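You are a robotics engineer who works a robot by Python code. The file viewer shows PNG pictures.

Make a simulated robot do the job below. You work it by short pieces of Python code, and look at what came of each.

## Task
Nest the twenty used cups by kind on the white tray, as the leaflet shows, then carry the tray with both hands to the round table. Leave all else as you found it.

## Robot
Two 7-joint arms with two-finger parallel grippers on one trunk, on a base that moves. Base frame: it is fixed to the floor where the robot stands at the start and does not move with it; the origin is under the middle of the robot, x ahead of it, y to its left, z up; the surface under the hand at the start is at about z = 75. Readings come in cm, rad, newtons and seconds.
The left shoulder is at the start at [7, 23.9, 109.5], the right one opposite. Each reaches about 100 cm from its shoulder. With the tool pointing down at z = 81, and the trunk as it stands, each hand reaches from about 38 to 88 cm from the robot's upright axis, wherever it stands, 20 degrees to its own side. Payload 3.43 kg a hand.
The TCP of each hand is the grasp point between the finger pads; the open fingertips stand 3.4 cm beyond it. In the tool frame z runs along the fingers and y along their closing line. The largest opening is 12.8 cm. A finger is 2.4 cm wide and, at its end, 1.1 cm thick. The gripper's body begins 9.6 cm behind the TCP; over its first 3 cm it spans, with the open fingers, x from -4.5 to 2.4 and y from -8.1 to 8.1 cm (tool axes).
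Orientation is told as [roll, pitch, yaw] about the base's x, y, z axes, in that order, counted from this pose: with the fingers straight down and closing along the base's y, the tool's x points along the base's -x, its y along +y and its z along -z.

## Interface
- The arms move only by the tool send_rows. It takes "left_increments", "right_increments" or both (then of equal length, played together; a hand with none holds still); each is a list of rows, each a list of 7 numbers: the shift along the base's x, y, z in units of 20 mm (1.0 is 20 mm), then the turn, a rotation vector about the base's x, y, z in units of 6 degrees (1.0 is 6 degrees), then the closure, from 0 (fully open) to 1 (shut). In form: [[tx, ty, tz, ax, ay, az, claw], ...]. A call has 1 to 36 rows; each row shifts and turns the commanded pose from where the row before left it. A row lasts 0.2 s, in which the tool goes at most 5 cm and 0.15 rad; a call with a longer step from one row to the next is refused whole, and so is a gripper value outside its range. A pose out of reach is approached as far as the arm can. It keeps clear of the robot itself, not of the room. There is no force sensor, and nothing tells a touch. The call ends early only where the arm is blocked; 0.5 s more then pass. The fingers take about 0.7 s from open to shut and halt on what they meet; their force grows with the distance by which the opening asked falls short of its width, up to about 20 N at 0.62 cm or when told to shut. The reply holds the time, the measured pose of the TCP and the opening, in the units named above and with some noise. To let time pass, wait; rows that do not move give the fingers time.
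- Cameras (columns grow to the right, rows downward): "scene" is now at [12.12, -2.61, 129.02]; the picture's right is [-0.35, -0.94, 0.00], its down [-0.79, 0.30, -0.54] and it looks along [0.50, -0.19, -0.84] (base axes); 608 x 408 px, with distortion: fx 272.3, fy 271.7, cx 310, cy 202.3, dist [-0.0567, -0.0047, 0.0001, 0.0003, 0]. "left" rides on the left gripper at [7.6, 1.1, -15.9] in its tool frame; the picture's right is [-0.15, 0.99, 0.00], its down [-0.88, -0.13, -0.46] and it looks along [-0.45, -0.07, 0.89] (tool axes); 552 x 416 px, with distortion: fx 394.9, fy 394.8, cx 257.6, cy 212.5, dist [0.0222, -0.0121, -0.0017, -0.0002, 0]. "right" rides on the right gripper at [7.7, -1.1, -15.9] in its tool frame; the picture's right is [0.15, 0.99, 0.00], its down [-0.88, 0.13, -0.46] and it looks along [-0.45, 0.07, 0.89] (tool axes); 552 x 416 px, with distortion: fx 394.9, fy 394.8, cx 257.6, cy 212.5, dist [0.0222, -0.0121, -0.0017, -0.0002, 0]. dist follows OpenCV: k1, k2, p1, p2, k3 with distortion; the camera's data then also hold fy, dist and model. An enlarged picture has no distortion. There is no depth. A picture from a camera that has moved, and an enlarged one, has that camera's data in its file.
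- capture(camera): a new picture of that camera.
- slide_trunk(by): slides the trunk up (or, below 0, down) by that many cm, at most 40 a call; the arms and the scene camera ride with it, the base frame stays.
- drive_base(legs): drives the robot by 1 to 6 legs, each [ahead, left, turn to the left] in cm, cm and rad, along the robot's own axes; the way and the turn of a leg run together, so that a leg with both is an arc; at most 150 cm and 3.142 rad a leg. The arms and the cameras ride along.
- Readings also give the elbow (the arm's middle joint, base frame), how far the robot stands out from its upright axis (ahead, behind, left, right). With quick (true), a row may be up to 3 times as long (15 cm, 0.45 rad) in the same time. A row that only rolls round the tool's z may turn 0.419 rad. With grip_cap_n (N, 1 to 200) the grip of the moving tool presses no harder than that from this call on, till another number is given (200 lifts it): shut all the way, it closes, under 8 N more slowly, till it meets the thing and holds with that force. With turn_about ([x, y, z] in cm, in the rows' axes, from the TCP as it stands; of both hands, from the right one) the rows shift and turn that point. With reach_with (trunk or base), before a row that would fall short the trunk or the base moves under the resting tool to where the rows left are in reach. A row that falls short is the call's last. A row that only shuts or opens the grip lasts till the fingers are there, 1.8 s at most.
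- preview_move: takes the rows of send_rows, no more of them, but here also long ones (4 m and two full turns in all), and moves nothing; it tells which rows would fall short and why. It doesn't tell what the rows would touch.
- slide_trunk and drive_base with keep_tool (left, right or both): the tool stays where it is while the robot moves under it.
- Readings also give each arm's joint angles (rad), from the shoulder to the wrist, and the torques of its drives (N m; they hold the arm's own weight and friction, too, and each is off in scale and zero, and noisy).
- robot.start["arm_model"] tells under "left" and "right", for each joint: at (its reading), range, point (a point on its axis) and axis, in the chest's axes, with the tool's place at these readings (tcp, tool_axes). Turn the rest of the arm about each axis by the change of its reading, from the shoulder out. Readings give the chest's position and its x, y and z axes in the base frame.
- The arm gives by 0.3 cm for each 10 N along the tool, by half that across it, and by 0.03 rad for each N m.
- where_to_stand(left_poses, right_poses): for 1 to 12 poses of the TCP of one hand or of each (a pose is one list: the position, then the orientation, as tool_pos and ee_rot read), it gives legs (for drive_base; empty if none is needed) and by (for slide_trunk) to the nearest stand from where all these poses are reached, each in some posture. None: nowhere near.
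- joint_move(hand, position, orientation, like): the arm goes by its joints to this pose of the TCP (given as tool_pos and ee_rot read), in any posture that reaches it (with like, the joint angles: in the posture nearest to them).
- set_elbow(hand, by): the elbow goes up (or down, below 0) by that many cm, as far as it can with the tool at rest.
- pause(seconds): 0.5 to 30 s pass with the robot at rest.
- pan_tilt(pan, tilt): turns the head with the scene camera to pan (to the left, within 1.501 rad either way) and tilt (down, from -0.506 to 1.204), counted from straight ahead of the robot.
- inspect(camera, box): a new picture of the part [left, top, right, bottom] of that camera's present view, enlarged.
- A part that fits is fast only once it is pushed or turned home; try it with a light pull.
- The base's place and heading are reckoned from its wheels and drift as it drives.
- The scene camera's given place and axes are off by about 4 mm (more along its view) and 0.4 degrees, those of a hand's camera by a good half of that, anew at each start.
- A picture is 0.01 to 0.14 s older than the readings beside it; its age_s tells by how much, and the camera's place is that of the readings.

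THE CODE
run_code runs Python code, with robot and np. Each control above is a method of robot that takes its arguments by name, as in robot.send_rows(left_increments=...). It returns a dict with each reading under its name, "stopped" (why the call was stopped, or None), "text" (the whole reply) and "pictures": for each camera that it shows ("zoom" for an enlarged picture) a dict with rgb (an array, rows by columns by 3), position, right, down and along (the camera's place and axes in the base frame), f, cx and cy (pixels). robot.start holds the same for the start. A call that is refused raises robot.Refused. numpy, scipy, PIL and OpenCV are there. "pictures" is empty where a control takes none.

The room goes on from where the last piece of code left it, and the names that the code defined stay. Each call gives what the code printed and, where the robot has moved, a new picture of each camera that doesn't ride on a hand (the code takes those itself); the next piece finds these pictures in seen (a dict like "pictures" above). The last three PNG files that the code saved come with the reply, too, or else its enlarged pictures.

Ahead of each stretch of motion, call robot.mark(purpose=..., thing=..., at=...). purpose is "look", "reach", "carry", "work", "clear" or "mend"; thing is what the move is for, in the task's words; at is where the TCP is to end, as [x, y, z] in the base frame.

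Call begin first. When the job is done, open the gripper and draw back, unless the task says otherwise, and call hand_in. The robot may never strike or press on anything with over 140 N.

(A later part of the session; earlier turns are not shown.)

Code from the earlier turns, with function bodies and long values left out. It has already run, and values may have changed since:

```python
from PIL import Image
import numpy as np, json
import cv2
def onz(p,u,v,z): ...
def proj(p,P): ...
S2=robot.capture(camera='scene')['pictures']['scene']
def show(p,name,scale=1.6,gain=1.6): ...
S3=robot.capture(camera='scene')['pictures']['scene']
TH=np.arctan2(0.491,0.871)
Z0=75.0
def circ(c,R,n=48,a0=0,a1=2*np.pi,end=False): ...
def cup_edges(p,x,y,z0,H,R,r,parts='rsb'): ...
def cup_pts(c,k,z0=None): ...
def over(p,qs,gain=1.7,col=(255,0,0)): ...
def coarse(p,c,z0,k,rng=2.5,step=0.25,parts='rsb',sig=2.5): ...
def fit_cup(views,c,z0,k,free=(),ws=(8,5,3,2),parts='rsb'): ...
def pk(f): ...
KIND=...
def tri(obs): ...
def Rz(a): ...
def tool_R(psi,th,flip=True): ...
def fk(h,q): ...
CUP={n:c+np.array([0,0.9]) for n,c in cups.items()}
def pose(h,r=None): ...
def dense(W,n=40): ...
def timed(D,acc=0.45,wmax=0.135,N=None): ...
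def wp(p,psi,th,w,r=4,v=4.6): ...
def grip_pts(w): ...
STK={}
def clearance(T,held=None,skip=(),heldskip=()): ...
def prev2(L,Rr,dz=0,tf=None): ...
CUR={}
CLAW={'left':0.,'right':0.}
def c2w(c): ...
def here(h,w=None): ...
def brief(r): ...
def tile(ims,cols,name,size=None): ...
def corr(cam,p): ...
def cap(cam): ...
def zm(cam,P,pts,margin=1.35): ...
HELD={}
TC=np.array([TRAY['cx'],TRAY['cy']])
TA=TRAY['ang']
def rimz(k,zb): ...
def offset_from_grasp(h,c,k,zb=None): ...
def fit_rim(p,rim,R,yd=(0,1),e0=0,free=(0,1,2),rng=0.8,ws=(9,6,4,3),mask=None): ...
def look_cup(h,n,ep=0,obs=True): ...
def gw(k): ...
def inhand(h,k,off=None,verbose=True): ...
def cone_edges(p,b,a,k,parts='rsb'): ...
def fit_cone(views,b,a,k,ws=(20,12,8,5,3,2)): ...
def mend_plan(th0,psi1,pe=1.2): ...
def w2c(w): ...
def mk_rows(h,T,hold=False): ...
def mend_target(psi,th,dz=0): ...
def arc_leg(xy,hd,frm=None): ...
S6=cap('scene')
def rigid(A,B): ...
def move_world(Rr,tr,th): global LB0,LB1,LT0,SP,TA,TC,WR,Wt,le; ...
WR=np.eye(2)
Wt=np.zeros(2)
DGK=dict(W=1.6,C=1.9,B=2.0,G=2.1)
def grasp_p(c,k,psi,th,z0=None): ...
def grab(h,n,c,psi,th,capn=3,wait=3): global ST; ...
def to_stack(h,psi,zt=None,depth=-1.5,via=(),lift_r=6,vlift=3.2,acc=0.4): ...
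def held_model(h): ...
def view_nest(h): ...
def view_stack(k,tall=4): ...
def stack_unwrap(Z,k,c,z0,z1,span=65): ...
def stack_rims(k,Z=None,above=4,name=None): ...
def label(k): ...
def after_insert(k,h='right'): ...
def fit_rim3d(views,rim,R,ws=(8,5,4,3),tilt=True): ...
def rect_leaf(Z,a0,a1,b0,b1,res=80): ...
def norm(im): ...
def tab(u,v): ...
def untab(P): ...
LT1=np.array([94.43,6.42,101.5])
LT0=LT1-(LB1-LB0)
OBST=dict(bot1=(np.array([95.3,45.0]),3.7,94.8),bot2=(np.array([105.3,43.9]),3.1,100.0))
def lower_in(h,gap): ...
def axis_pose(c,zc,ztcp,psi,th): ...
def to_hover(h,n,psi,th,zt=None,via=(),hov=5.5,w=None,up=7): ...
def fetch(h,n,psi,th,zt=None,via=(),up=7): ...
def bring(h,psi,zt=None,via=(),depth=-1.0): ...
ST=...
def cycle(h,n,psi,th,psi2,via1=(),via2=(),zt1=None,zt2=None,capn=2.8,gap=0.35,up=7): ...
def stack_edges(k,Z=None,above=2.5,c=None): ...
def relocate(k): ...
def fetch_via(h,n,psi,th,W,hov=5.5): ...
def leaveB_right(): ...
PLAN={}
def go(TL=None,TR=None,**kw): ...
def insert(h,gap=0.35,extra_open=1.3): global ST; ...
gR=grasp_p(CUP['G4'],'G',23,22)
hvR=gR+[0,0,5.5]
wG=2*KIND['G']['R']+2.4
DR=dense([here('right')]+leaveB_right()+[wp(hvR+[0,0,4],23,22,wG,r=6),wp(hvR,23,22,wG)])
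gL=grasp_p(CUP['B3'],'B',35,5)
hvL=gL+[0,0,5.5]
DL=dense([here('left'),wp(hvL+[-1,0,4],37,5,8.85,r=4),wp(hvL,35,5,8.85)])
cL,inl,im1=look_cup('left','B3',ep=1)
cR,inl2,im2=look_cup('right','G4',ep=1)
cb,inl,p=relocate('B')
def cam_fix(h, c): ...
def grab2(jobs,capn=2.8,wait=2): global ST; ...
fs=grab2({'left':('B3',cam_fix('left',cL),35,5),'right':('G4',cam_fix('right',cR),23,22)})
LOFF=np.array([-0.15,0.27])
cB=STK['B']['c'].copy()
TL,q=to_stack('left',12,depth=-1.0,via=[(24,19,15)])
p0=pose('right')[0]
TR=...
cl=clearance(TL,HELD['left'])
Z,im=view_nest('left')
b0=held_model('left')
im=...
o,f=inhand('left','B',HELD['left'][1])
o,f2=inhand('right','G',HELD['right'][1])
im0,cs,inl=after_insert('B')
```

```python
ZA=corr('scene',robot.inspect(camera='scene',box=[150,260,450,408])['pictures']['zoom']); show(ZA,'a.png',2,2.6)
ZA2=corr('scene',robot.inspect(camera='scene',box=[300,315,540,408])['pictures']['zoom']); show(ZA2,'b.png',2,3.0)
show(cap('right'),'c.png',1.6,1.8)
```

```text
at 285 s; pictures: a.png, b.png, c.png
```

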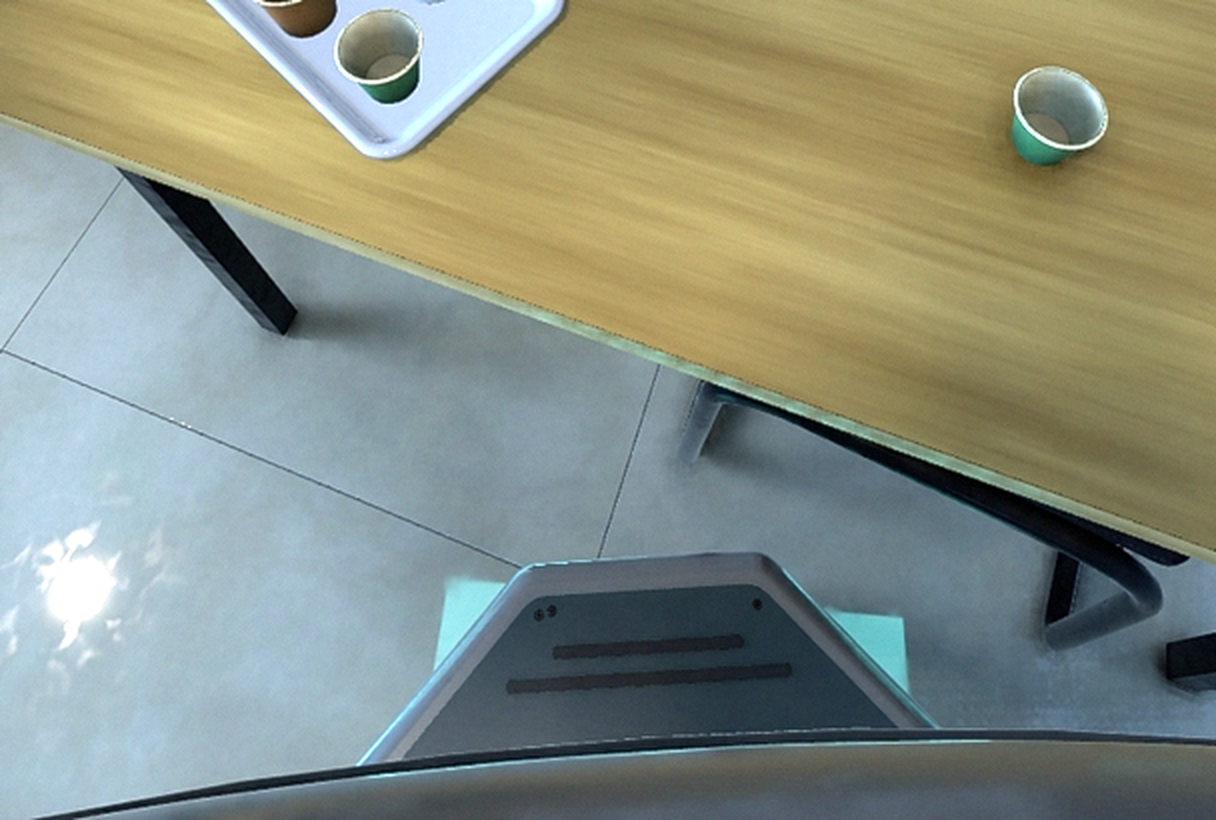

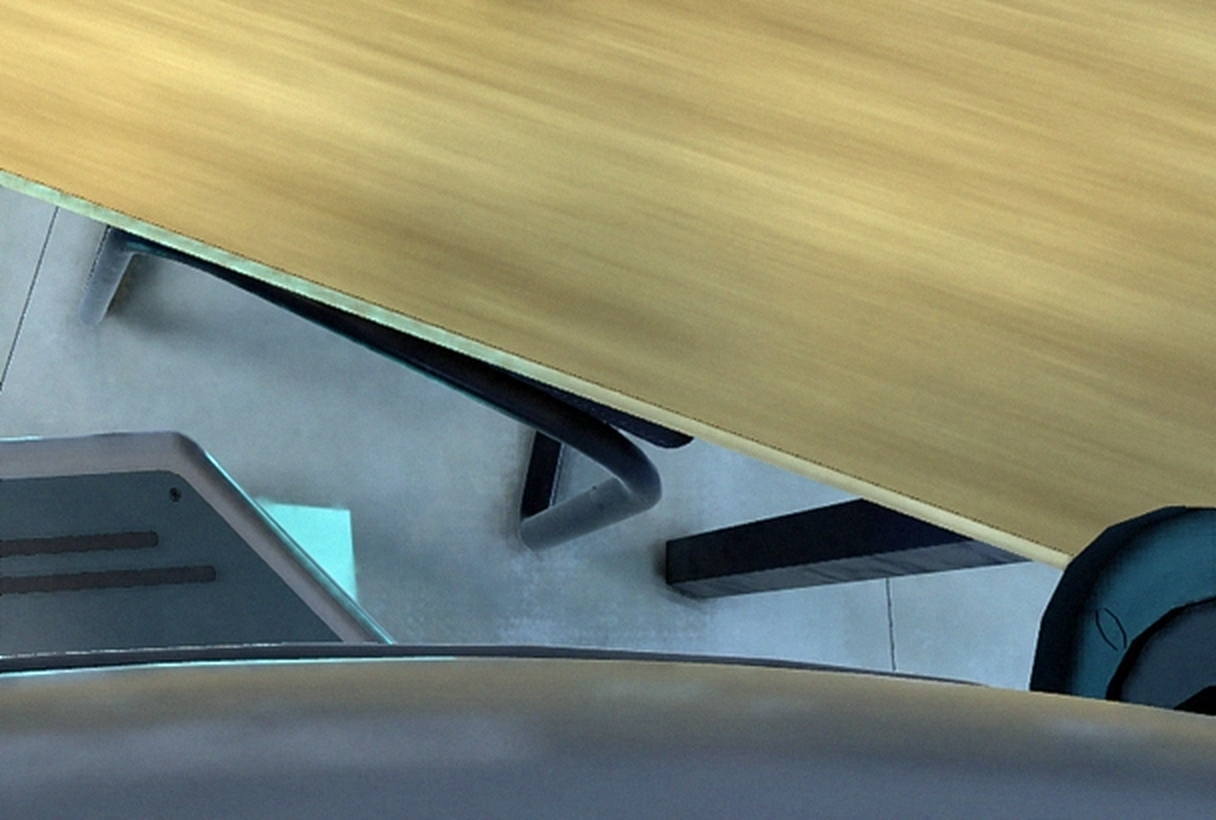

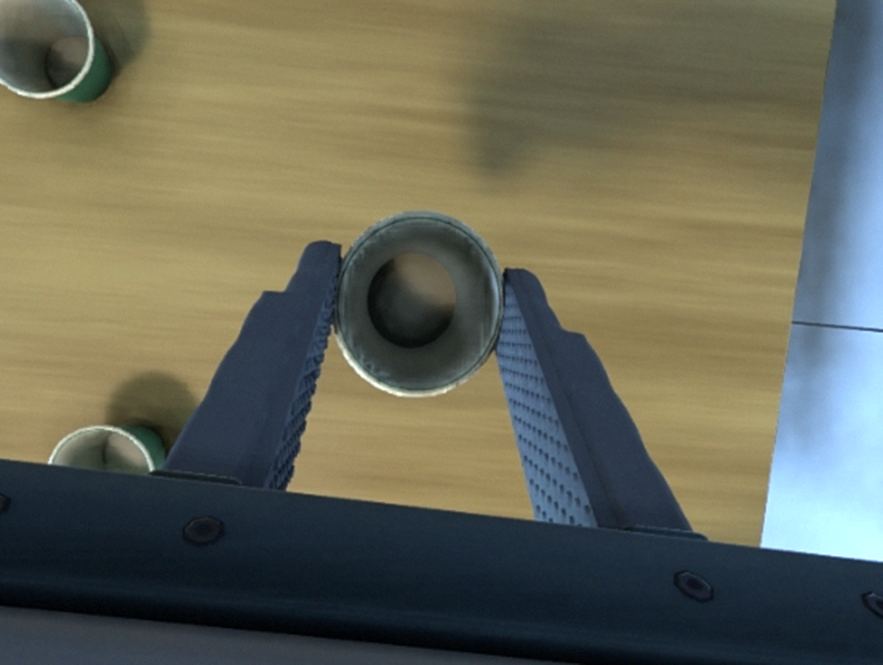

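```python
x0,y0,h0=ST['robot x, y, heading']
def torob(P): return Rz(-h0)[:2,:2]@(np.array(P[:2])-[x0,y0])
print('robot in table frame',untab([x0,y0]),np.degrees(h0-TH-np.arctan2(WR[1,0],WR[0,0])))
for n,(q,z) in dict(leg1=((285,335),0),leg2=((297,313),0),leg0=((262,327),0),stoolL=((688,466),1),stoolR=((1055,648),1)).items(): print(n,untab(onz(ZA,q[0]/2,q[1]/2,z)))
for z in (25,30,35,40): print(z,untab(onz(ZA,712/2,395/2,z)),untab(onz(ZA,1155/2,600/2,z)))
for z in (10,15,20,25): print('base',z,[torob(onz(ZA,a/2,b/2,z)) for a,b in ((525,565),(765,552),(358,765),(940,728))])
print('table edge',[untab(onz(ZA,a/2,b/2,Z0)) for a,b in ((0,112),(600,327),(1210,551))])
print('B5',untab(CUP['B5']),'leaflet top',untab(LT0),untab(LT1),'stacks',{k:untab(s['c']) for k,s in STK.items()})
HA=TH+np.arctan2(WR[1,0],WR[0,0])
def seg_dist(a,b,c,d):
    t=np.linspace(0,1,60)[:,None]; A=a+(b-a)*t; B=c+(d-c)*t; return np.linalg.norm(A[:,None]-B[None],axis=2).min()
def elbow_circle(sh,wr,n=36):
    L1,L2=42.97,33.82; D=np.linalg.norm(wr-sh); e=(wr-sh)/D
    if D>=L1+L2: return None,D
    a=(L1**2-L2**2+D*D)/(2*D); r=np.sqrt(L1**2-a*a); up=np.array([0,0,1.])-e[2]*e; up/=np.linalg.norm(up); lf=np.cross(up,e)
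    return {ang:sh+a*e+r*(np.cos(np.radians(ang))*up+np.sin(np.radians(ang))*lf) for ang in (0,45,90,120)},D
for (u,v,rel) in [(6,0,-60),(6,1,-70),(6,2,-70),(7,3,-70)]:
    xy=tab(u,v); hd=HA+np.radians(rel); sh2=xy+Rz(hd)[:2,:2]@[7.5,23.9]; psi=np.degrees(np.arctan2(*(CUP['B5']-sh2)[::-1]))
    for th in (10,15,20):
        wr=grasp_p(CUP['B5'],'B',psi,th)-tool_R(psi,th)[:,2]*23.6; out=[]
        for zs in (125,130,135,140):
            E,D=elbow_circle(np.r_[sh2,zs],wr)
            out.append((zs,round(D,1),None if E is None else [round(seg_dist(e,wr,LT0,LT1),1) for e in E.values()]))
        print((u,v,rel),round(psi),th,' '.join(str(o) for o in out).replace('np.float64',''))
```

```text
robot in table frame [ 42.47 -10.49] 21.319868420407804
leg1 [-19.84  25.7 ]
leg2 [-19.82  28.59]
leg0 [-23.19  25.61]
stoolL [33.77 27.77]
stoolR [76.41 23.77]
25 [34.91 30.21] [78.12 26.53]
30 [35.04 28.97] [76.36 25.46]
35 [35.17 27.74] [74.61 24.39]
40 [35.3  26.51] [72.86 23.32]
base 10 [array([28.77, 12.32]), array([ 28.71, -13.02]), array([13.51, 27.72]), array([ 13.55, -28.24])]
base 15 [array([28.17, 11.83]), array([ 28.11, -12.53]), array([13.5 , 26.64]), array([ 13.53, -27.17])]
base 20 [array([27.57, 11.35]), array([ 27.52, -12.04]), array([13.49, 25.56]), array([ 13.52, -26.09])]
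base 25 [array([26.98, 10.86]), array([ 26.92, -11.55]), array([13.48, 24.48]), array([ 13.51, -25.01])]
table edge [array([-15.27,  19.54]), array([28.78, 19.38]), array([63.33, 19.  ])]
B5 [ 18.76 100.11] leaflet top [-1.27 77.96] [38.63 85.21] stacks {'G': array([ 9.25, 30.2 ]), 'C': array([ 8.14, 38.93]), 'W': array([-1.48, 42.06]), 'B': array([ 0.8 , 33.43])}
(6, 0, -60) 14 10 (125, (75.7), [(10.6), (10.3), (8.6), (7.2)]) (130, (77.1), None) (135, (78.8), None) (140, (80.8), None)
(6, 0, -60) 14 15 (125, (73.7), [(10.5), (10.2), (8.0), (5.7)]) (130, (75.2), [(10.3), (10.1), (8.6), (7.1)]) (135, (77.0), None) (140, (79.0), None)
(6, 0, -60) 14 20 (125, (71.8), [(9.4), (9.3), (7.0), (4.4)]) (130, (73.4), [(9.4), (9.2), (7.5), (5.6)]) (135, (75.2), [(9.1), (9.0), (7.9), (6.8)]) (140, (77.4), None)
(6, 1, -70) 17 10 (125, (73.4), [(12.1), (11.7), (8.9), (6.1)]) (130, (74.8), [(11.9), (11.6), (9.6), (7.7)]) (135, (76.5), [(10.9), (10.8), (10.1), (9.5)]) (140, (78.6), None)
(6, 1, -70) 17 15 (125, (71.4), [(11.2), (10.9), (8.1), (4.9)]) (130, (72.9), [(11.2), (10.9), (8.7), (6.4)]) (135, (74.7), [(11.0), (10.7), (9.2), (7.7)]) (140, (76.8), None)
(6, 1, -70) 17 20 (125, (69.5), [(9.7), (9.6), (7.1), (3.9)]) (130, (71.1), [(9.8), (9.6), (7.6), (5.1)]) (135, (73.0), [(9.7), (9.5), (8.0), (6.2)]) (140, (75.2), [(9.4), (9.3), (8.3), (7.3)])
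(6, 2, -70) 17 10 (125, (72.4), [(12.5), (12.1), (9.0), (5.8)]) (130, (73.9), [(12.4), (12.1), (9.8), (7.4)]) (135, (75.6), [(12.0), (11.7), (10.3), (9.0)]) (140, (77.7), None)
(6, 2, -70) 17 15 (125, (70.4), [(11.4), (11.2), (8.2), (4.7)]) (130, (72.0), [(11.5), (11.2), (8.9), (6.1)]) (135, (73.8), [(11.3), (11.1), (9.4), (7.5)]) (140, (75.9), [(10.8), (10.6), (9.7), (8.8)])
(6, 2, -70) 17 20 (125, (68.6), [(9.9), (9.8), (7.2), (3.7)]) (130, (70.2), [(9.9), (9.8), (7.7), (4.9)]) (135, (72.1), [(9.9), (9.8), (8.2), (6.1)]) (140, (74.3), [(9.7), (9.6), (8.4), (7.2)])
(7, 3, -70) 18 10 (125, (71.3), [(12.9), (12.5), (9.1), (5.4)]) (130, (72.8), [(12.9), (12.6), (9.9), (7.0)]) (135, (74.5), [(12.6), (12.4), (10.5), (8.6)]) (140, (76.6), [(11.4), (11.3), (10.8), (10.4)])
(7, 3, -70) 18 15 (125, (69.3), [(11.6), (11.4), (8.3), (4.4)]) (130, (70.9), [(11.7), (11.5), (9.0), (5.9)]) (135, (72.7), [(11.6), (11.4), (9.5), (7.3)]) (140, (74.9), [(11.3), (11.1), (9.9), (8.6)])
(7, 3, -70) 18 20 (125, (67.4), [(10.0), (9.9), (7.3), (3.4)]) (130, (69.1), [(10.1), (10.0), (7.8), (4.7)]) (135, (71.1), [(10.0), (9.9), (8.2), (5.9)]) (140, (73.3), [(9.9), (9.8), (8.5), (7.0)])
at 285 s; pictures: none, as the robot has not moved
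```

```python
_cl=clearance
BASK=[np.r_[tab(u,v),84.8] for u,v in ((17.5,111),(30.5,111),(30.5,131),(17.5,131))]
def d_extra(Q):
    out={}
    for n,(c,r,zt) in OBST.items():
        rho=np.linalg.norm(Q[:,:2]-c,axis=1); out[n]=np.hypot(np.maximum(rho-r,0),np.maximum(Q[:,2]-zt,0)).min()
    U=np.stack([untab(p) for p in Q[::7]]); z=Q[::7,2]
    out['basket']=np.sqrt(np.maximum(np.abs(U[:,0]-24)-6.5,0)**2+np.maximum(111-U[:,1],0)**2+np.maximum(z-85,0)**2).min()
    return out
def clear5(T,held=None,skip=()):
    out=_cl(T,held,skip)
    for x in T:
        for n,v in d_extra(grip_pts(x[5])@tool_R(x[3],x[4]).T+x[:3]).items(): out[n]=round(float(min(out.get(n,99),v)),1)
    return out
for psi in (-5,5,15,25):
    g=grasp_p(CUP['B5'],'B',psi,12); print(psi,clear5(np.array([[*(g+[0,0,d]),psi,12,8.8] for d in (24,18,12,8,4,0)]),skip=('B5',)))
S3xy=tab(7,1); S3h=HA+np.radians(-70); print(S3xy,np.degrees(S3h))
def rob(x,y,z,fr=None):
    x0,y0,h0=fr or ST['robot x, y, heading']; return np.r_[np.array([x0,y0])+Rz(h0)[:2,:2]@[x,y],z]
dh=np.degrees(ST['robot x, y, heading'][2]-S3h)
out=rob(44,58,103); p0=pose('left')[0]; w=c2w(CLAW['left'])
TL=timed(dense([here('left'),wp(p0+[0,0,3],12,5,w,r=.8),wp(p0+[-1,0,10],12,5,w,r=4),wp(out,10+dh,12,8.8)]))
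print(len(TL),clearance(TL),clearance(TL[3:])); assert min(clearance(TL[3:]).values())>1
g=grasp_p(CUP['B5'],'B',10,12); fr3=(*S3xy,S3h)
def tosim(P,psi,th): # stand 3, trunk +10 -> present frame
    x0,y0,h0=ST['robot x, y, heading']; return (np.r_[Rz(h0-S3h)[:2,:2]@(P[:2]-S3xy)+[x0,y0],P[2]-10],psi+dh,th)
print(prev2([(x[:3],x[3],x[4]) for x in TL[1::2]]+[(out,10+dh,12)]+[tosim(g+[0,0,d],10,12) for d in (28,20,12,6,0)],[]))
```

```text
-5 {'g:table': 4.4, 'g:leaflet': 7.2, 'g:stackW': 47.8, 'g:stackC': 48.5, 'bot1': 1.9, 'bot2': 4.8, 'basket': 7.4}
5 {'g:table': 4.4, 'g:leaflet': 7.4, 'g:stackW': 48.8, 'g:stackC': 49.6, 'bot1': 2.4, 'bot2': 5.7, 'basket': 8.3}
15 {'g:table': 4.4, 'g:leaflet': 8.0, 'g:stackW': 48.6, 'g:stackC': 50.7, 'bot1': 2.6, 'bot2': 4.7, 'basket': 9.2}
25 {'g:table': 4.4, 'g:leaflet': 9.0, 'g:stackW': 47.5, 'g:stackC': 50.4, 'bot1': 3.0, 'bot2': 4.0, 'basket': 9.7}
[ 5.23 -5.2 ] -41.98820225964392
17 {'g:stackB': 0.7, 'g:stackW': 2.1, 'g:stackC': 2.5, 'g:stackG': 4.3} {'g:stackW': 4.1, 'g:stackC': 5.3, 'g:stackB': 8.5, 'g:stackG': 13.7}
every row is in reach
at 285 s; pictures: scene
```

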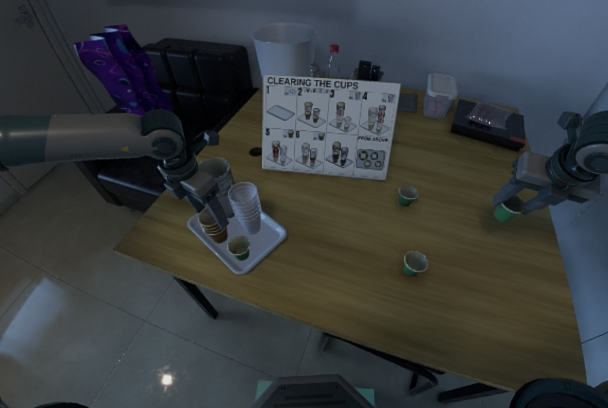

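```python
robot.mark(purpose='reach',thing='fifth brown cup',at=[round(float(x),1) for x in g])
go(TL=TL)
cb,inl,p=relocate('B'); stack_edges('B',p)
if inl>0.6: STK['B']['c']=cb
cg,inl,p=relocate('G')
if inl>0.6: STK['G']['c']=cg
ST=robot.slide_trunk(by=10); brief(ST)
leg=arc_leg(S3xy,S3h); print(leg); h0=ST['robot x, y, heading'][2]
# clearance of the base along the arc
xx=np.array(ST['robot x, y, heading'][:2]); mins=[99,99]
for i in range(50):
    xx=xx+Rz(h0+leg[2]*(i+.5)/50)[:2,:2]@np.array(leg[:2])/50; U=untab(xx)
    mins=[min(mins[0],np.linalg.norm(U-[-19.8,25.7])),min(mins[1],seg_dist(U,U,np.array([32.8,26.8]),np.array([76,22.5])))]
print('end',untab(xx),mins); assert min(mins)>34.5
ST=robot.drive_base(legs=[leg]); brief(ST); print(ST['robot x, y, heading'],untab(ST['robot x, y, heading'][:2]))
for h in CUR: CUR[h][0]+=np.degrees(ST['robot x, y, heading'][2]-h0)
ST=robot.pan_tilt(pan=0.75,tilt=0.95)
S8=cap('scene'); show(S8,'a.png',2,1.6); show(cap('left'),'b.png',1.5,1.7)
```

```text
t 289.4 stopped None | L [-3.72, 29.27, 102.94] 8.65 elb [-32.82, 9.17, 119.79] | R [77.85, -35.84, 97.05] 5.18 elb [71.7, -73.76, 120.05] | chest z 119.28
{"left joints allow a turn about the tool's z of": [4.363, -1.571]}
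B base at [30.72 15.39] shift [-0.24 -0.11] 0.98
B bead lower edges [[80.66, 81.94, 83.22, 84.5], [80.78, 82.06, 83.34, 84.62], [80.88, 82.16, 83.44, 84.72]] steps [[1.28, 1.28, 1.28], [1.28, 1.28, 1.28], [1.28, 1.28, 1.28]]
G base at [32.11  6.53] shift [0.04 0.  ] 0.92
t 291.3 stopped None | L [-3.49, 29.46, 112.86] 8.65 elb [-32.43, 9.21, 130.08] | R [77.84, -35.78, 106.9] 5.18 elb [71.81, -73.49, 130.21] | chest z 129.41
[-4.63, 41.28, -1.5938]
end [7. 1.] [np.float64(36.446693228445554), np.float64(36.491407616172914)]
t 295.7 stopped None | L [76.26, 9.68, 112.98] 8.65 elb [55.8, 38.27, 129.9] | R [11.83, -72.24, 106.97] 5.18 elb [-26.04, -66.5, 129.88] | chest z 129.57
{'cut short': 'leg 1'}
[5.19, -6.23, -0.703] [7.88 0.48]
at 297 s; pictures: scene, a.png, b.png
```

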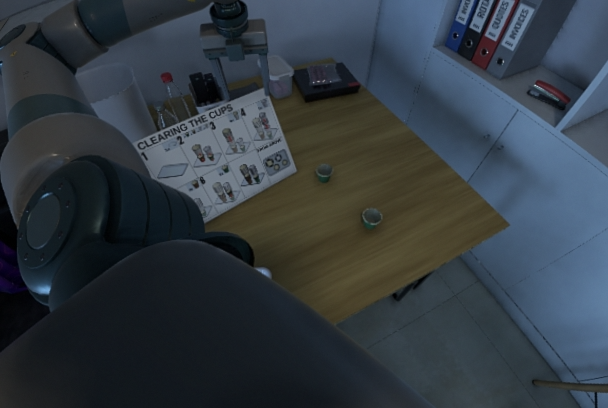

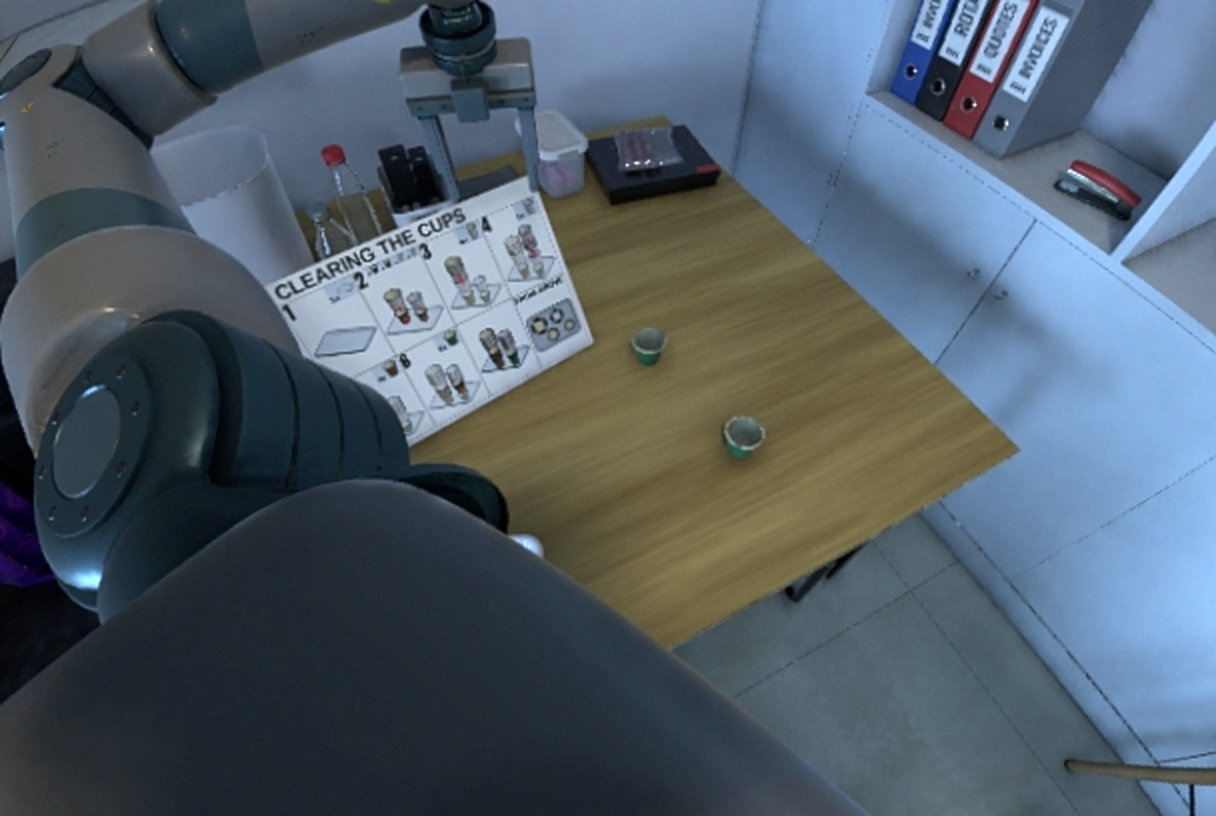

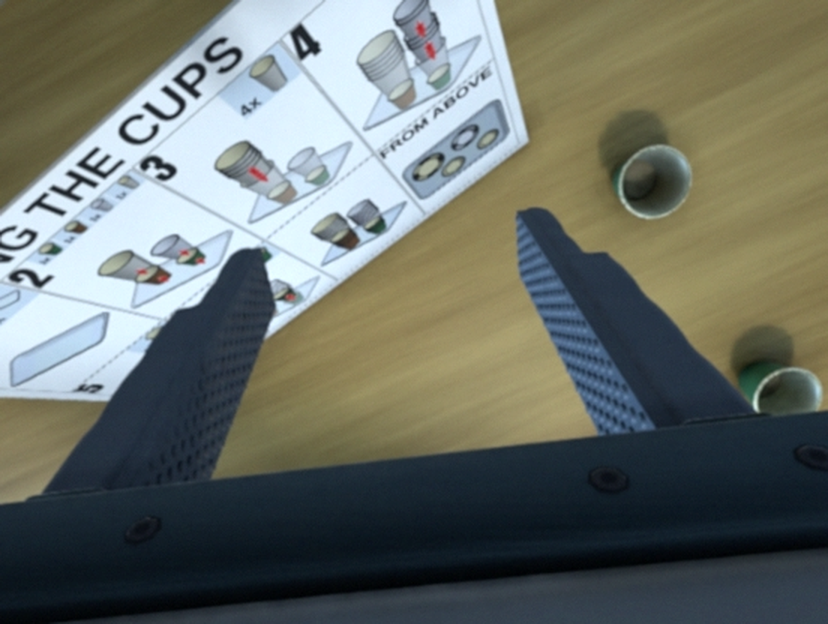

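```python
def locate(P,names,rng=4):
    A=[];B=[];ims=[]
    for n in names:
        c,zb,k=(CUP[n],Z0,KIND[n[0]]) if n in CUP else (STK[n]['c'],STK[n]['zb'],KIND[n]); parts='rsb' if n in CUP or STK[n]['n']==1 else 'sb'
        p=zm('scene',P,cup_pts(c,k,zb),2.2); c1,sc=coarse(p,c,zb,k,rng=rng,step=.2,parts=parts); f=fit_cup([p],c1,zb,k,ws=(6,4,3,2,2),parts=parts)
        print(n,np.array([f['x'],f['y']])-c,round(f['inl'],2)); ims.append(over(p,cup_edges(p,**pk(f),parts=parts)[0]))
        if f['inl']>0.7: A.append(c); B.append(np.array([f['x'],f['y']]))
    return A,B,ims
A,B,ims=locate(S8,['G1','G2'])
Zc=corr('scene',robot.inspect(camera='scene',box=[470,195,570,262])['pictures']['zoom']); Ze=corr('scene',robot.inspect(camera='scene',box=[320,280,420,347])['pictures']['zoom'])
ims+=[over(Zc,proj(Zc,np.r_[tab(94.0,19.3),Z0])),over(Ze,proj(Ze,np.c_[[tab(u,19.35) for u in range(10,60,2)],np.full(25,Z0)]))]
tile(ims,2,'a.png')
print([untab(onz(S8,a/2,b/2,Z0)) for a,b in ((1019,450),(668,648),(593,342))])
```

```text
G1 [0.25 1.67] 0.96
G2 [-0.11  2.14] 0.97
[array([92.6, 21.2]), array([27.16, 19.65]), array([39.21, 71.59])]
at 297 s; pictures: a.png
```

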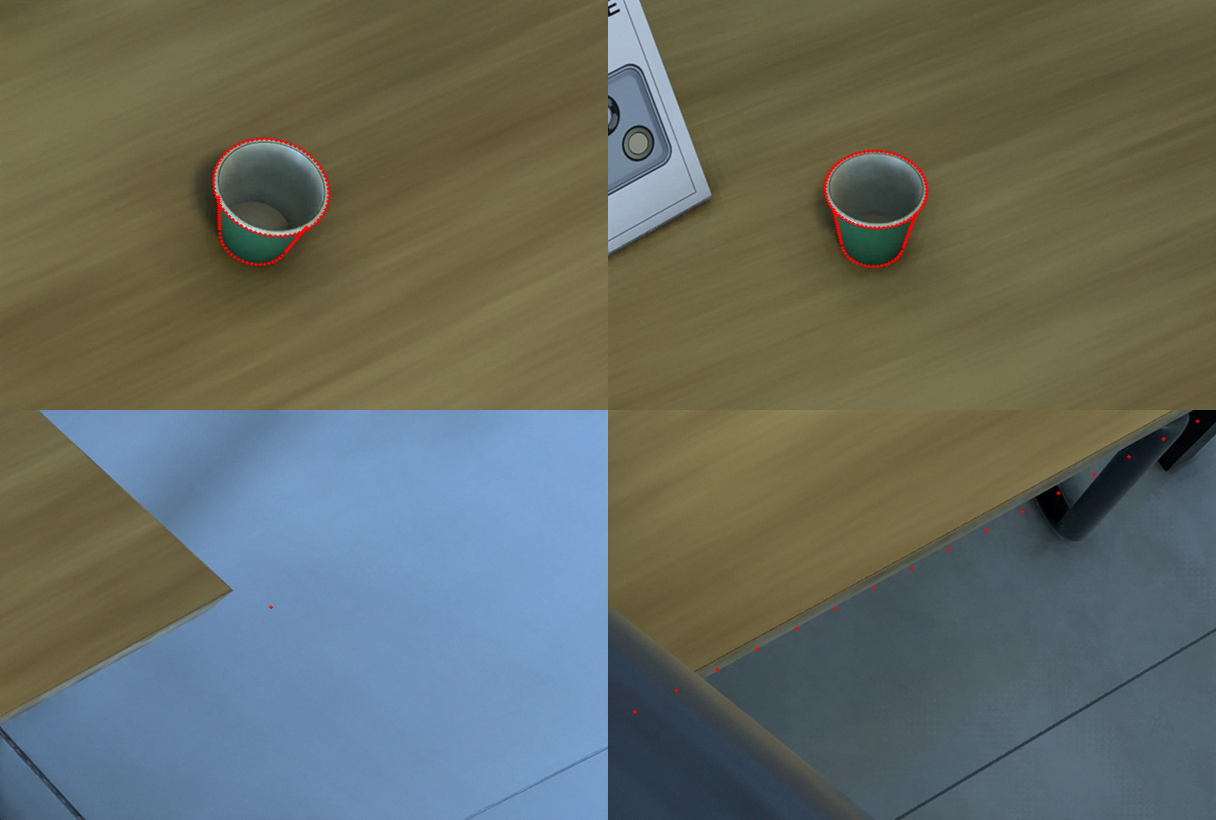

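```python
_mw=move_world
def move_world(Rr,tr,th):
    _mw(Rr,tr,th); global LT1,HA
    LT1=np.r_[Rr@LT1[:2]+tr,LT1[2]]; HA+=th
    for n,(c,r,z) in OBST.items(): OBST[n]=(Rr@c+tr,r,z)
Rr,tr,th=rigid(np.array(A),np.array(B)); print(np.degrees(th),tr); move_world(Rr,tr,th)
print('robot',untab(ST['robot x, y, heading'][:2]),np.degrees(ST['robot x, y, heading'][2]-HA))
print('corner',untab(onz(Zc,232,180,Z0)),'edge',untab(onz(Ze,95,255,Z0)),untab(onz(Ze,560,5,Z0)),'stool foot',untab(onz(Ze,465,131,1)),'leaflet',untab(onz(S8,593/2,342/2,Z0)))
print('leaflet top right',tri([(S8,539/2,191/2),(S8,539/2+.001,191/2)]) if False else proj(S8,LT1)*2, proj(S8,LT0)*2)
g=grasp_p(CUP['B5'],'B',12,12); hv=g+[0,0,11]
TL=timed(dense([here('left'),wp([*g[:2],112],12,12,8.8,r=8),wp(hv,12,12,8.8,v=3)])); print(g,len(TL),clear5(TL))
def arm_pts(h,r=None):
    r=r or ST; Cp=np.array(r['chest position']); Ca=np.array(r['chest axes']); p,R,P,Ax=fk(h,np.array(r[h+'_joint angles']))
    return Cp+P@Ca.T,Cp+Ca@p
P7,tcp=arm_pts('left'); print(P7[[1,3,5]],tcp,ST['left_elbow'],ST['left_tool_pos'])
```

```text
1.4670219904705524 [-0.42  0.1 ]
robot [8.21 0.58] -69.7577527285235
corner [93.7  19.03] edge [28.36 19.35] [53.74 19.12] stool foot [75.93 23.71] leaflet [41.35 70.88]
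leaflet top right [[531.79 172.93]] [[270.45 280.7 ]]
[96.58 33.48 82.95] 14 {'g:leaflet': 8.7, 'g:B5': 9.5, 'g:table': 15.4, 'g:G2': 32.1, 'bot1': 4.4, 'bot2': 6.7, 'basket': 10.7}
[[ -5.26  16.3  129.59]
 [-30.7   50.92 130.02]
 [  0.95  61.01 136.37]] [  0.89  66.12 113.33] [55.8, 38.27, 129.9] [76.28, 9.71, 113.03]
at 297 s; pictures: none, as the robot has not moved
```

```python
def arm_pts(h,r=None):
    r=r or ST; Cp=np.array(r['chest position']); Ca=np.array(r['chest axes']); p,R,P,Ax=fk(h,np.array(r[h+'_joint angles']))
    return Cp+P@Ca,Cp+p@Ca
robot.mark(purpose='reach',thing='fifth brown cup',at=[round(float(x),1) for x in g])
go(TL=TL)
P7,tcp=arm_pts('left'); print(P7[[1,3,5]],tcp,'forearm to leaflet top',seg_dist(P7[3],P7[5],LT0,LT1))
sh,el,wr=P7[[1,3,5]]; e=(wr-sh)/np.linalg.norm(wr-sh); upv=np.array([0,0,1.])-e[2]*e; upv/=np.linalg.norm(upv); off=el-sh; print('elbow swivel',np.degrees(np.arctan2(off@np.cross(upv,e),off@upv)))
E,D=elbow_circle(sh,g-tool_R(12,12)[:,2]*23.6); print(D,{a:round(seg_dist(v,g-tool_R(12,12)[:,2]*23.6,LT0,LT1),1) for a,v in E.items()})
k='B'; P=cap('left'); p=zm('left',P,circ([*CUP['B5'],Z0+6],5.5),1.2); v,inl,qq=fit_rim(p,[*CUP['B5'],rimz('B',Z0)],KIND['B']['R'],rng=2.0); c5=onz(p,*proj(p,v[:3])[0],rimz('B',Z0))[:2]; print(v,inl,c5-CUP['B5'])
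tile([over(p,qq),np.clip(P['rgb']*1.7,0,255).astype(np.uint8)],2,'a.png',(828,624))
```

```text
t 301.1 stopped None | L [96.48, 33.32, 93.86] 8.65 elb [59.17, 34.49, 128.49] | R [11.72, -72.31, 107.06] 5.13 elb [-26.11, -66.34, 130.37] | chest z 129.82
{"left joints allow a turn about the tool's z of": [3.316, -2.618]}
[[ 25.97   7.82 129.82]
 [ 59.38  34.77 127.95]
 [ 91.31  32.63 116.99]] [96.23 33.54 93.93] forearm to leaflet top 19.662689516875272
elbow swivel 67.48334026348773
74.18834777205939 {0: np.float64(11.8), 45: np.float64(11.4), 90: np.float64(9.2), 120: np.float64(7.2)}
[96.95 33.36 80.74  0.  ] 1.0 [-0.05 -0.21]
at 301 s; pictures: scene, a.png
```

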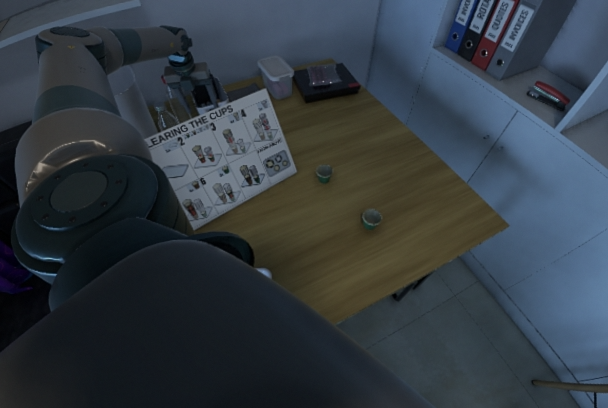

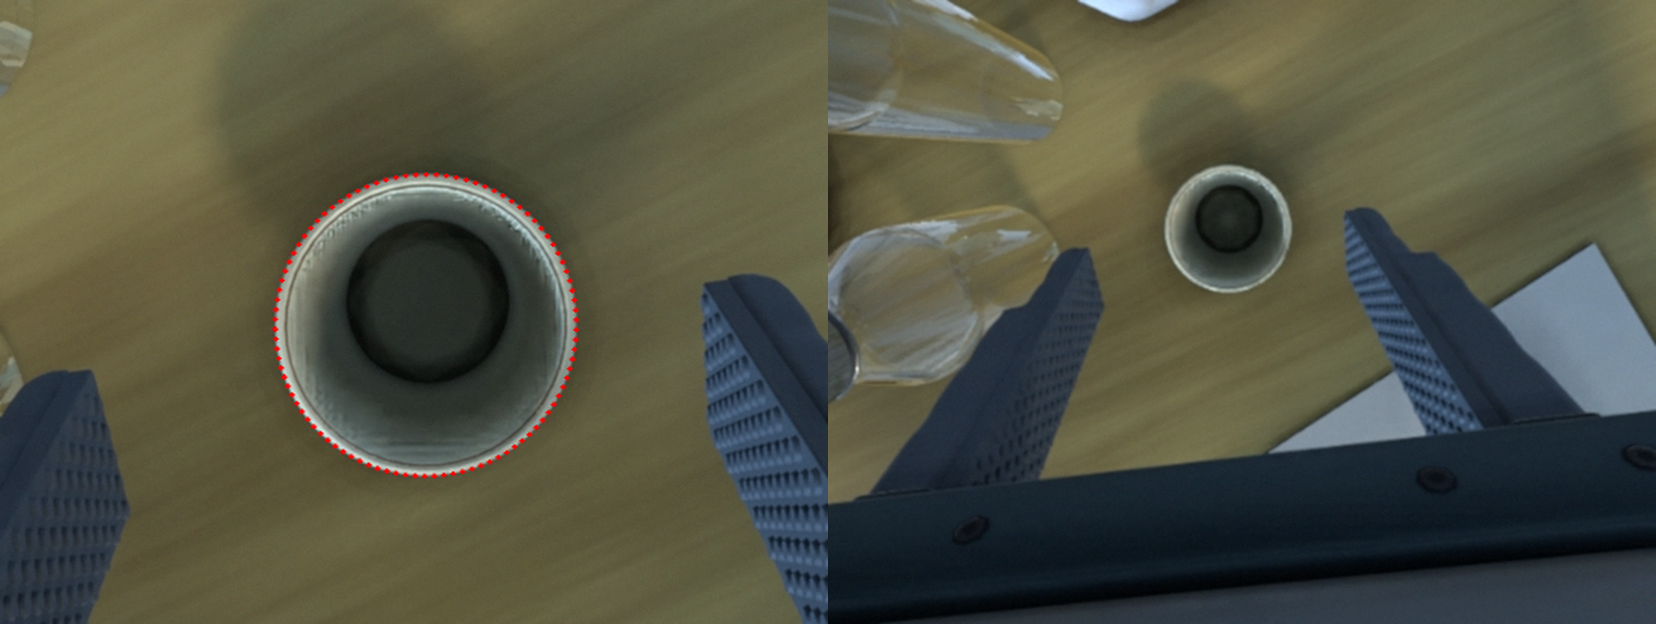

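```python
c5f=cam_fix('left',c5); CUP['B5']=c5f
g=grasp_p(c5f,'B',12,12)+0.5*np.clip(pose('left')[0]-PLAN['left'],-.4,.4)
T=timed(dense([here('left'),wp(g+[0,0,4],12,12,8.65,r=2,v=3),wp(g,12,12,7.8,v=1.6)])); print(clear5(T,skip=('B5',)))
cw=w2c(gw('B')); rows=mk_rows('left',T)+[[0,0,0,0,0,0,cw]]*3
t=robot.preview_move(left_increments=rows)['text']; assert 'every row' in t,t
ST=robot.send_rows(left_increments=rows,grip_cap_n=2.8); CLAW['left']=cw; brief(ST)
HELD['left']=('B',offset_from_grasp('left',c5f,'B')); del CUP['B5']
P7,tcp=arm_pts('left'); print('forearm to leaflet top',seg_dist(P7[3],P7[5],LT0,LT1))
o,f=inhand('left','B',HELD['left'][1]); tile([f['im'],np.clip(cap('left')['rgb']*1.7,0,255).astype(np.uint8)],2,'a.png')
```

```text
{'g:table': 4.4, 'g:leaflet': 7.4, 'g:stackW': 48.7, 'g:stackC': 50.1, 'bot1': 2.9, 'bot2': 5.6, 'basket': 8.9}
t 305.7 stopped None | L [96.53, 33.27, 82.76] 5.56 elb [62.07, 29.46, 122.49] | R [11.72, -72.31, 107.05] 5.17 elb [-26.11, -66.34, 130.37] | chest z 129.81
{"left joints allow a turn about the tool's z of": [3.142, -2.793]}
forearm to leaflet top 11.27758170210589
left in hand free [-0.08 -0.08  2.3 ] at given z [ 0.06 -0.06  1.97] expected [0.04 0.   1.97] inl 0.56 width 5.56
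at 306 s; pictures: scene, a.png
```

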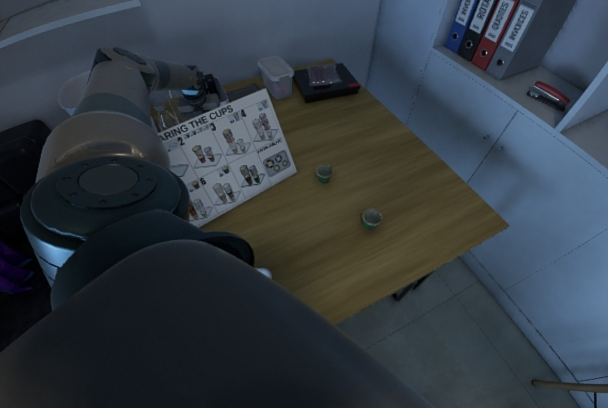

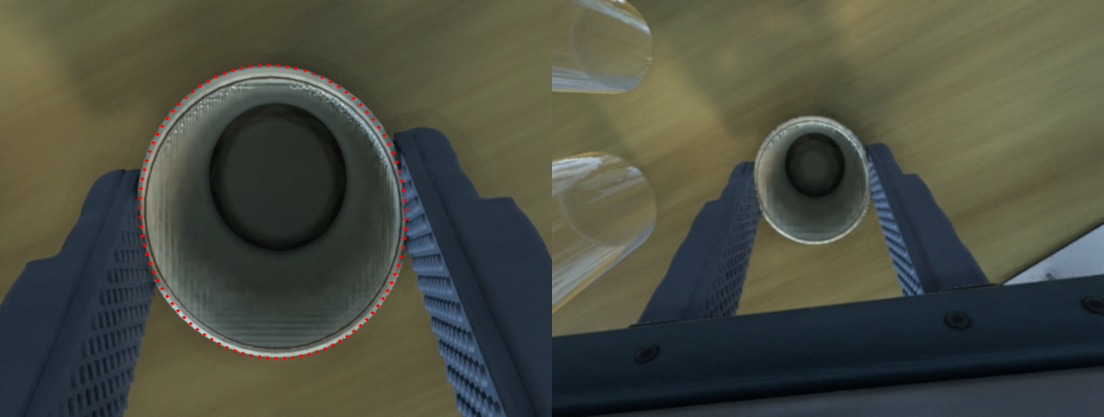

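```python
p0=pose('left')[0]; hd=np.degrees(ST['robot x, y, heading'][2]); end=rob(47,14,111)
T=timed(dense([here('left'),wp(p0+[0,0,4],12,12,5,r=1,v=2),wp([*p0[:2],114.5],12,12,5,r=7),wp([74,14,114],-5,12,5,r=15),wp(end,hd+8,12,5)]),acc=0.4)
cl=clear5(T,HELD['left']); print(len(T),cl); assert min(cl.values())>2
robot.mark(purpose='carry',thing='fifth brown cup',at=[round(float(x),1) for x in (*STK['B']['c'],89)])
go(TL=T)
o,f=inhand('left','B',HELD['left'][1]); assert ST['left_width']>gw('B')+0.12
fw=np.array([np.cos(TA),np.sin(TA)]); S4xy=TC-52*fw; S4h=TA; print('stand 4',untab(S4xy),np.degrees(S4h-HA))
def plan_legs(stands):
    fr=list(ST['robot x, y, heading']); legs=[]; path=[]
    for xy,hd in stands:
        leg=arc_leg(xy,hd,fr); legs.append(leg); xx=np.array(fr[:2])
        for i in range(50):
            xx=xx+Rz(fr[2]+leg[2]*(i+.5)/50)[:2,:2]@np.array(leg[:2])/50; path.append((*xx,fr[2]+leg[2]*(i+1)/50))
        fr=[*xy,hd]
    return legs,np.array(path)
legs,path=plan_legs([(tab(3,-9.5),HA+np.radians(-56)),(S4xy,S4h)]); U=np.array([untab(p) for p in path])
print(legs,np.linalg.norm(U-[-19.8,25.7],axis=1).min(),np.linalg.norm(U-[32.8,26.8],axis=1).min())
tile([f['im']],1,'a.png')
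```

```text
30 {'g:table': 4.3, 'cup:leaflet': 5.8, 'g:leaflet': 7.6, 'cup:G1': 24.0, 'bot1': 2.7, 'bot2': 5.3, 'basket': 8.9}
  off left [ 0.02 -0.16  0.27] 0.006
t 312.7 stopped None | L [50.11, -26.11, 111.27] 5.55 elb [67.57, 2.27, 137.82] | R [11.65, -72.44, 107.04] 5.14 elb [-25.98, -66.08, 130.03] | chest z 129.58
{"left joints allow a turn about the tool's z of": [4.712, -1.047]}
left in hand free [-0.09 -0.04  2.45] at given z [ 0.11 -0.01  1.98] expected [0.04 0.   1.97] inl 0.59 width 5.55
stand 4 [-16.1  -11.29] -22.850623615265597
[[-9.26, -6.61, 0.2401], [-13.7, 13.81, 0.5786]] 36.46704282570749 36.164265873702924
at 313 s; pictures: scene, a.png
```

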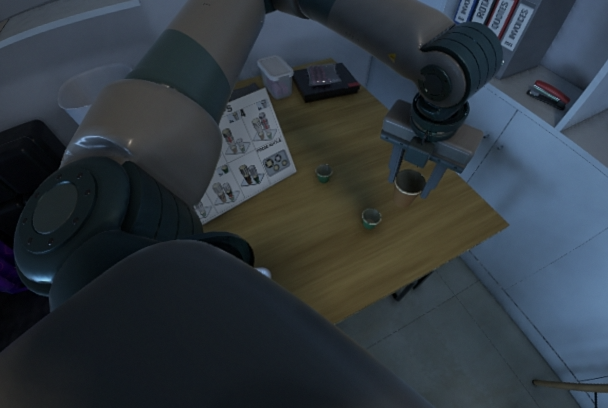

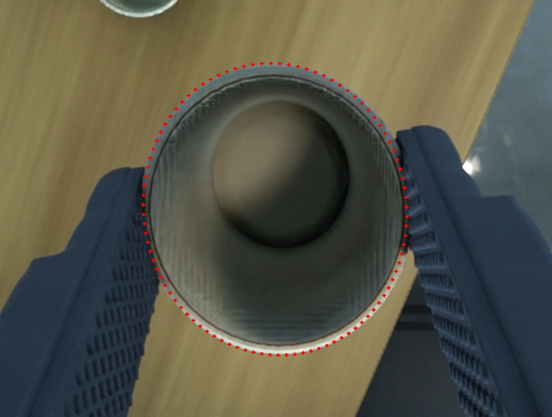

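```python
# stand-2 pictures are in the previous odometry frame
def to_prev(P): return np.r_[Rr.T@(np.array(P[:2])-tr),P[2]]
pts=np.array([to_prev(p) for p in circ([*S4xy,0],33,60)]+[to_prev(p) for p in circ([*path[50][:2],0],33,60)])
Image.fromarray(over(S6,proj(S6,pts),2.0)).resize((1216,816)).save('a.png')
p1=np.array([np.r_[WR.T@(p[:2]-Wt),0] for p in circ([*S4xy,0],50,90)])
tile([over(S2,proj(S2,p1[(p1-S2['position'])@S2['along']>30]),2.0),over(S3,proj(S3,p1[(p1-S3['position'])@S3['along']>30]),1.6)],2,'b.png')
print([untab(WR@onz(S2,*q,0)[:2]+Wt) for q in ((70,278),(66,400))])
```

```text
[array([-197.65,  -48.85]), array([-107.75,  -51.08])]
at 313 s; pictures: a.png, b.png
```

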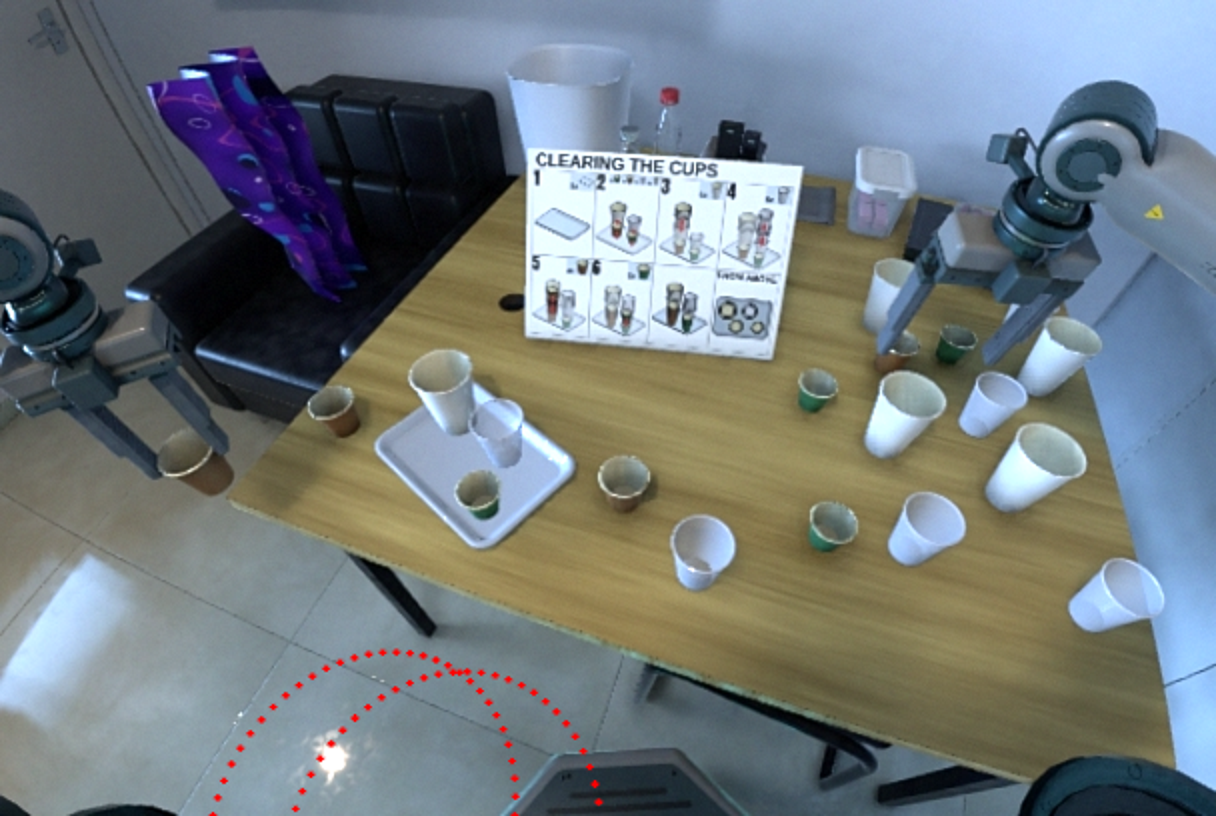

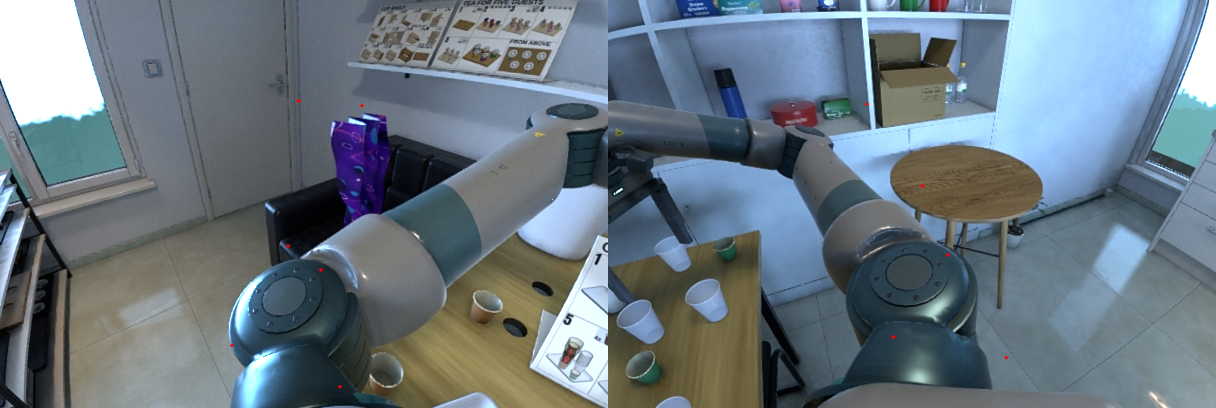

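```python
robot.mark(purpose='look',thing='floor behind the next stand and round table',at=[round(float(x),1) for x in pose('left')[0]])
ST=robot.pan_tilt(pan=-1.5,tilt=0.7)
S9=cap('scene'); G=np.array([np.r_[tab(u,v),0] for u in range(-80,141,20) for v in range(-200,1,20)]); G=G[((G-S9['position'])@S9['along'])/np.linalg.norm(G-S9['position'],axis=1)>0.55]
im=over(S9,proj(S9,G),1.7); im=np.array(Image.fromarray(im).resize((1216,816),Image.LANCZOS))
for P_,q in zip(G,proj(S9,G)):
    u,v=np.round(untab(P_)).astype(int)
    if u%40==0 and v%40==0: cv2.putText(im,f'{u},{v}',(int(q[0]*2)+3,int(q[1]*2)),0,0.42,(255,255,0),1)
Image.fromarray(im).save('a.png')
```

```text
at 315 s; pictures: scene, a.png
```

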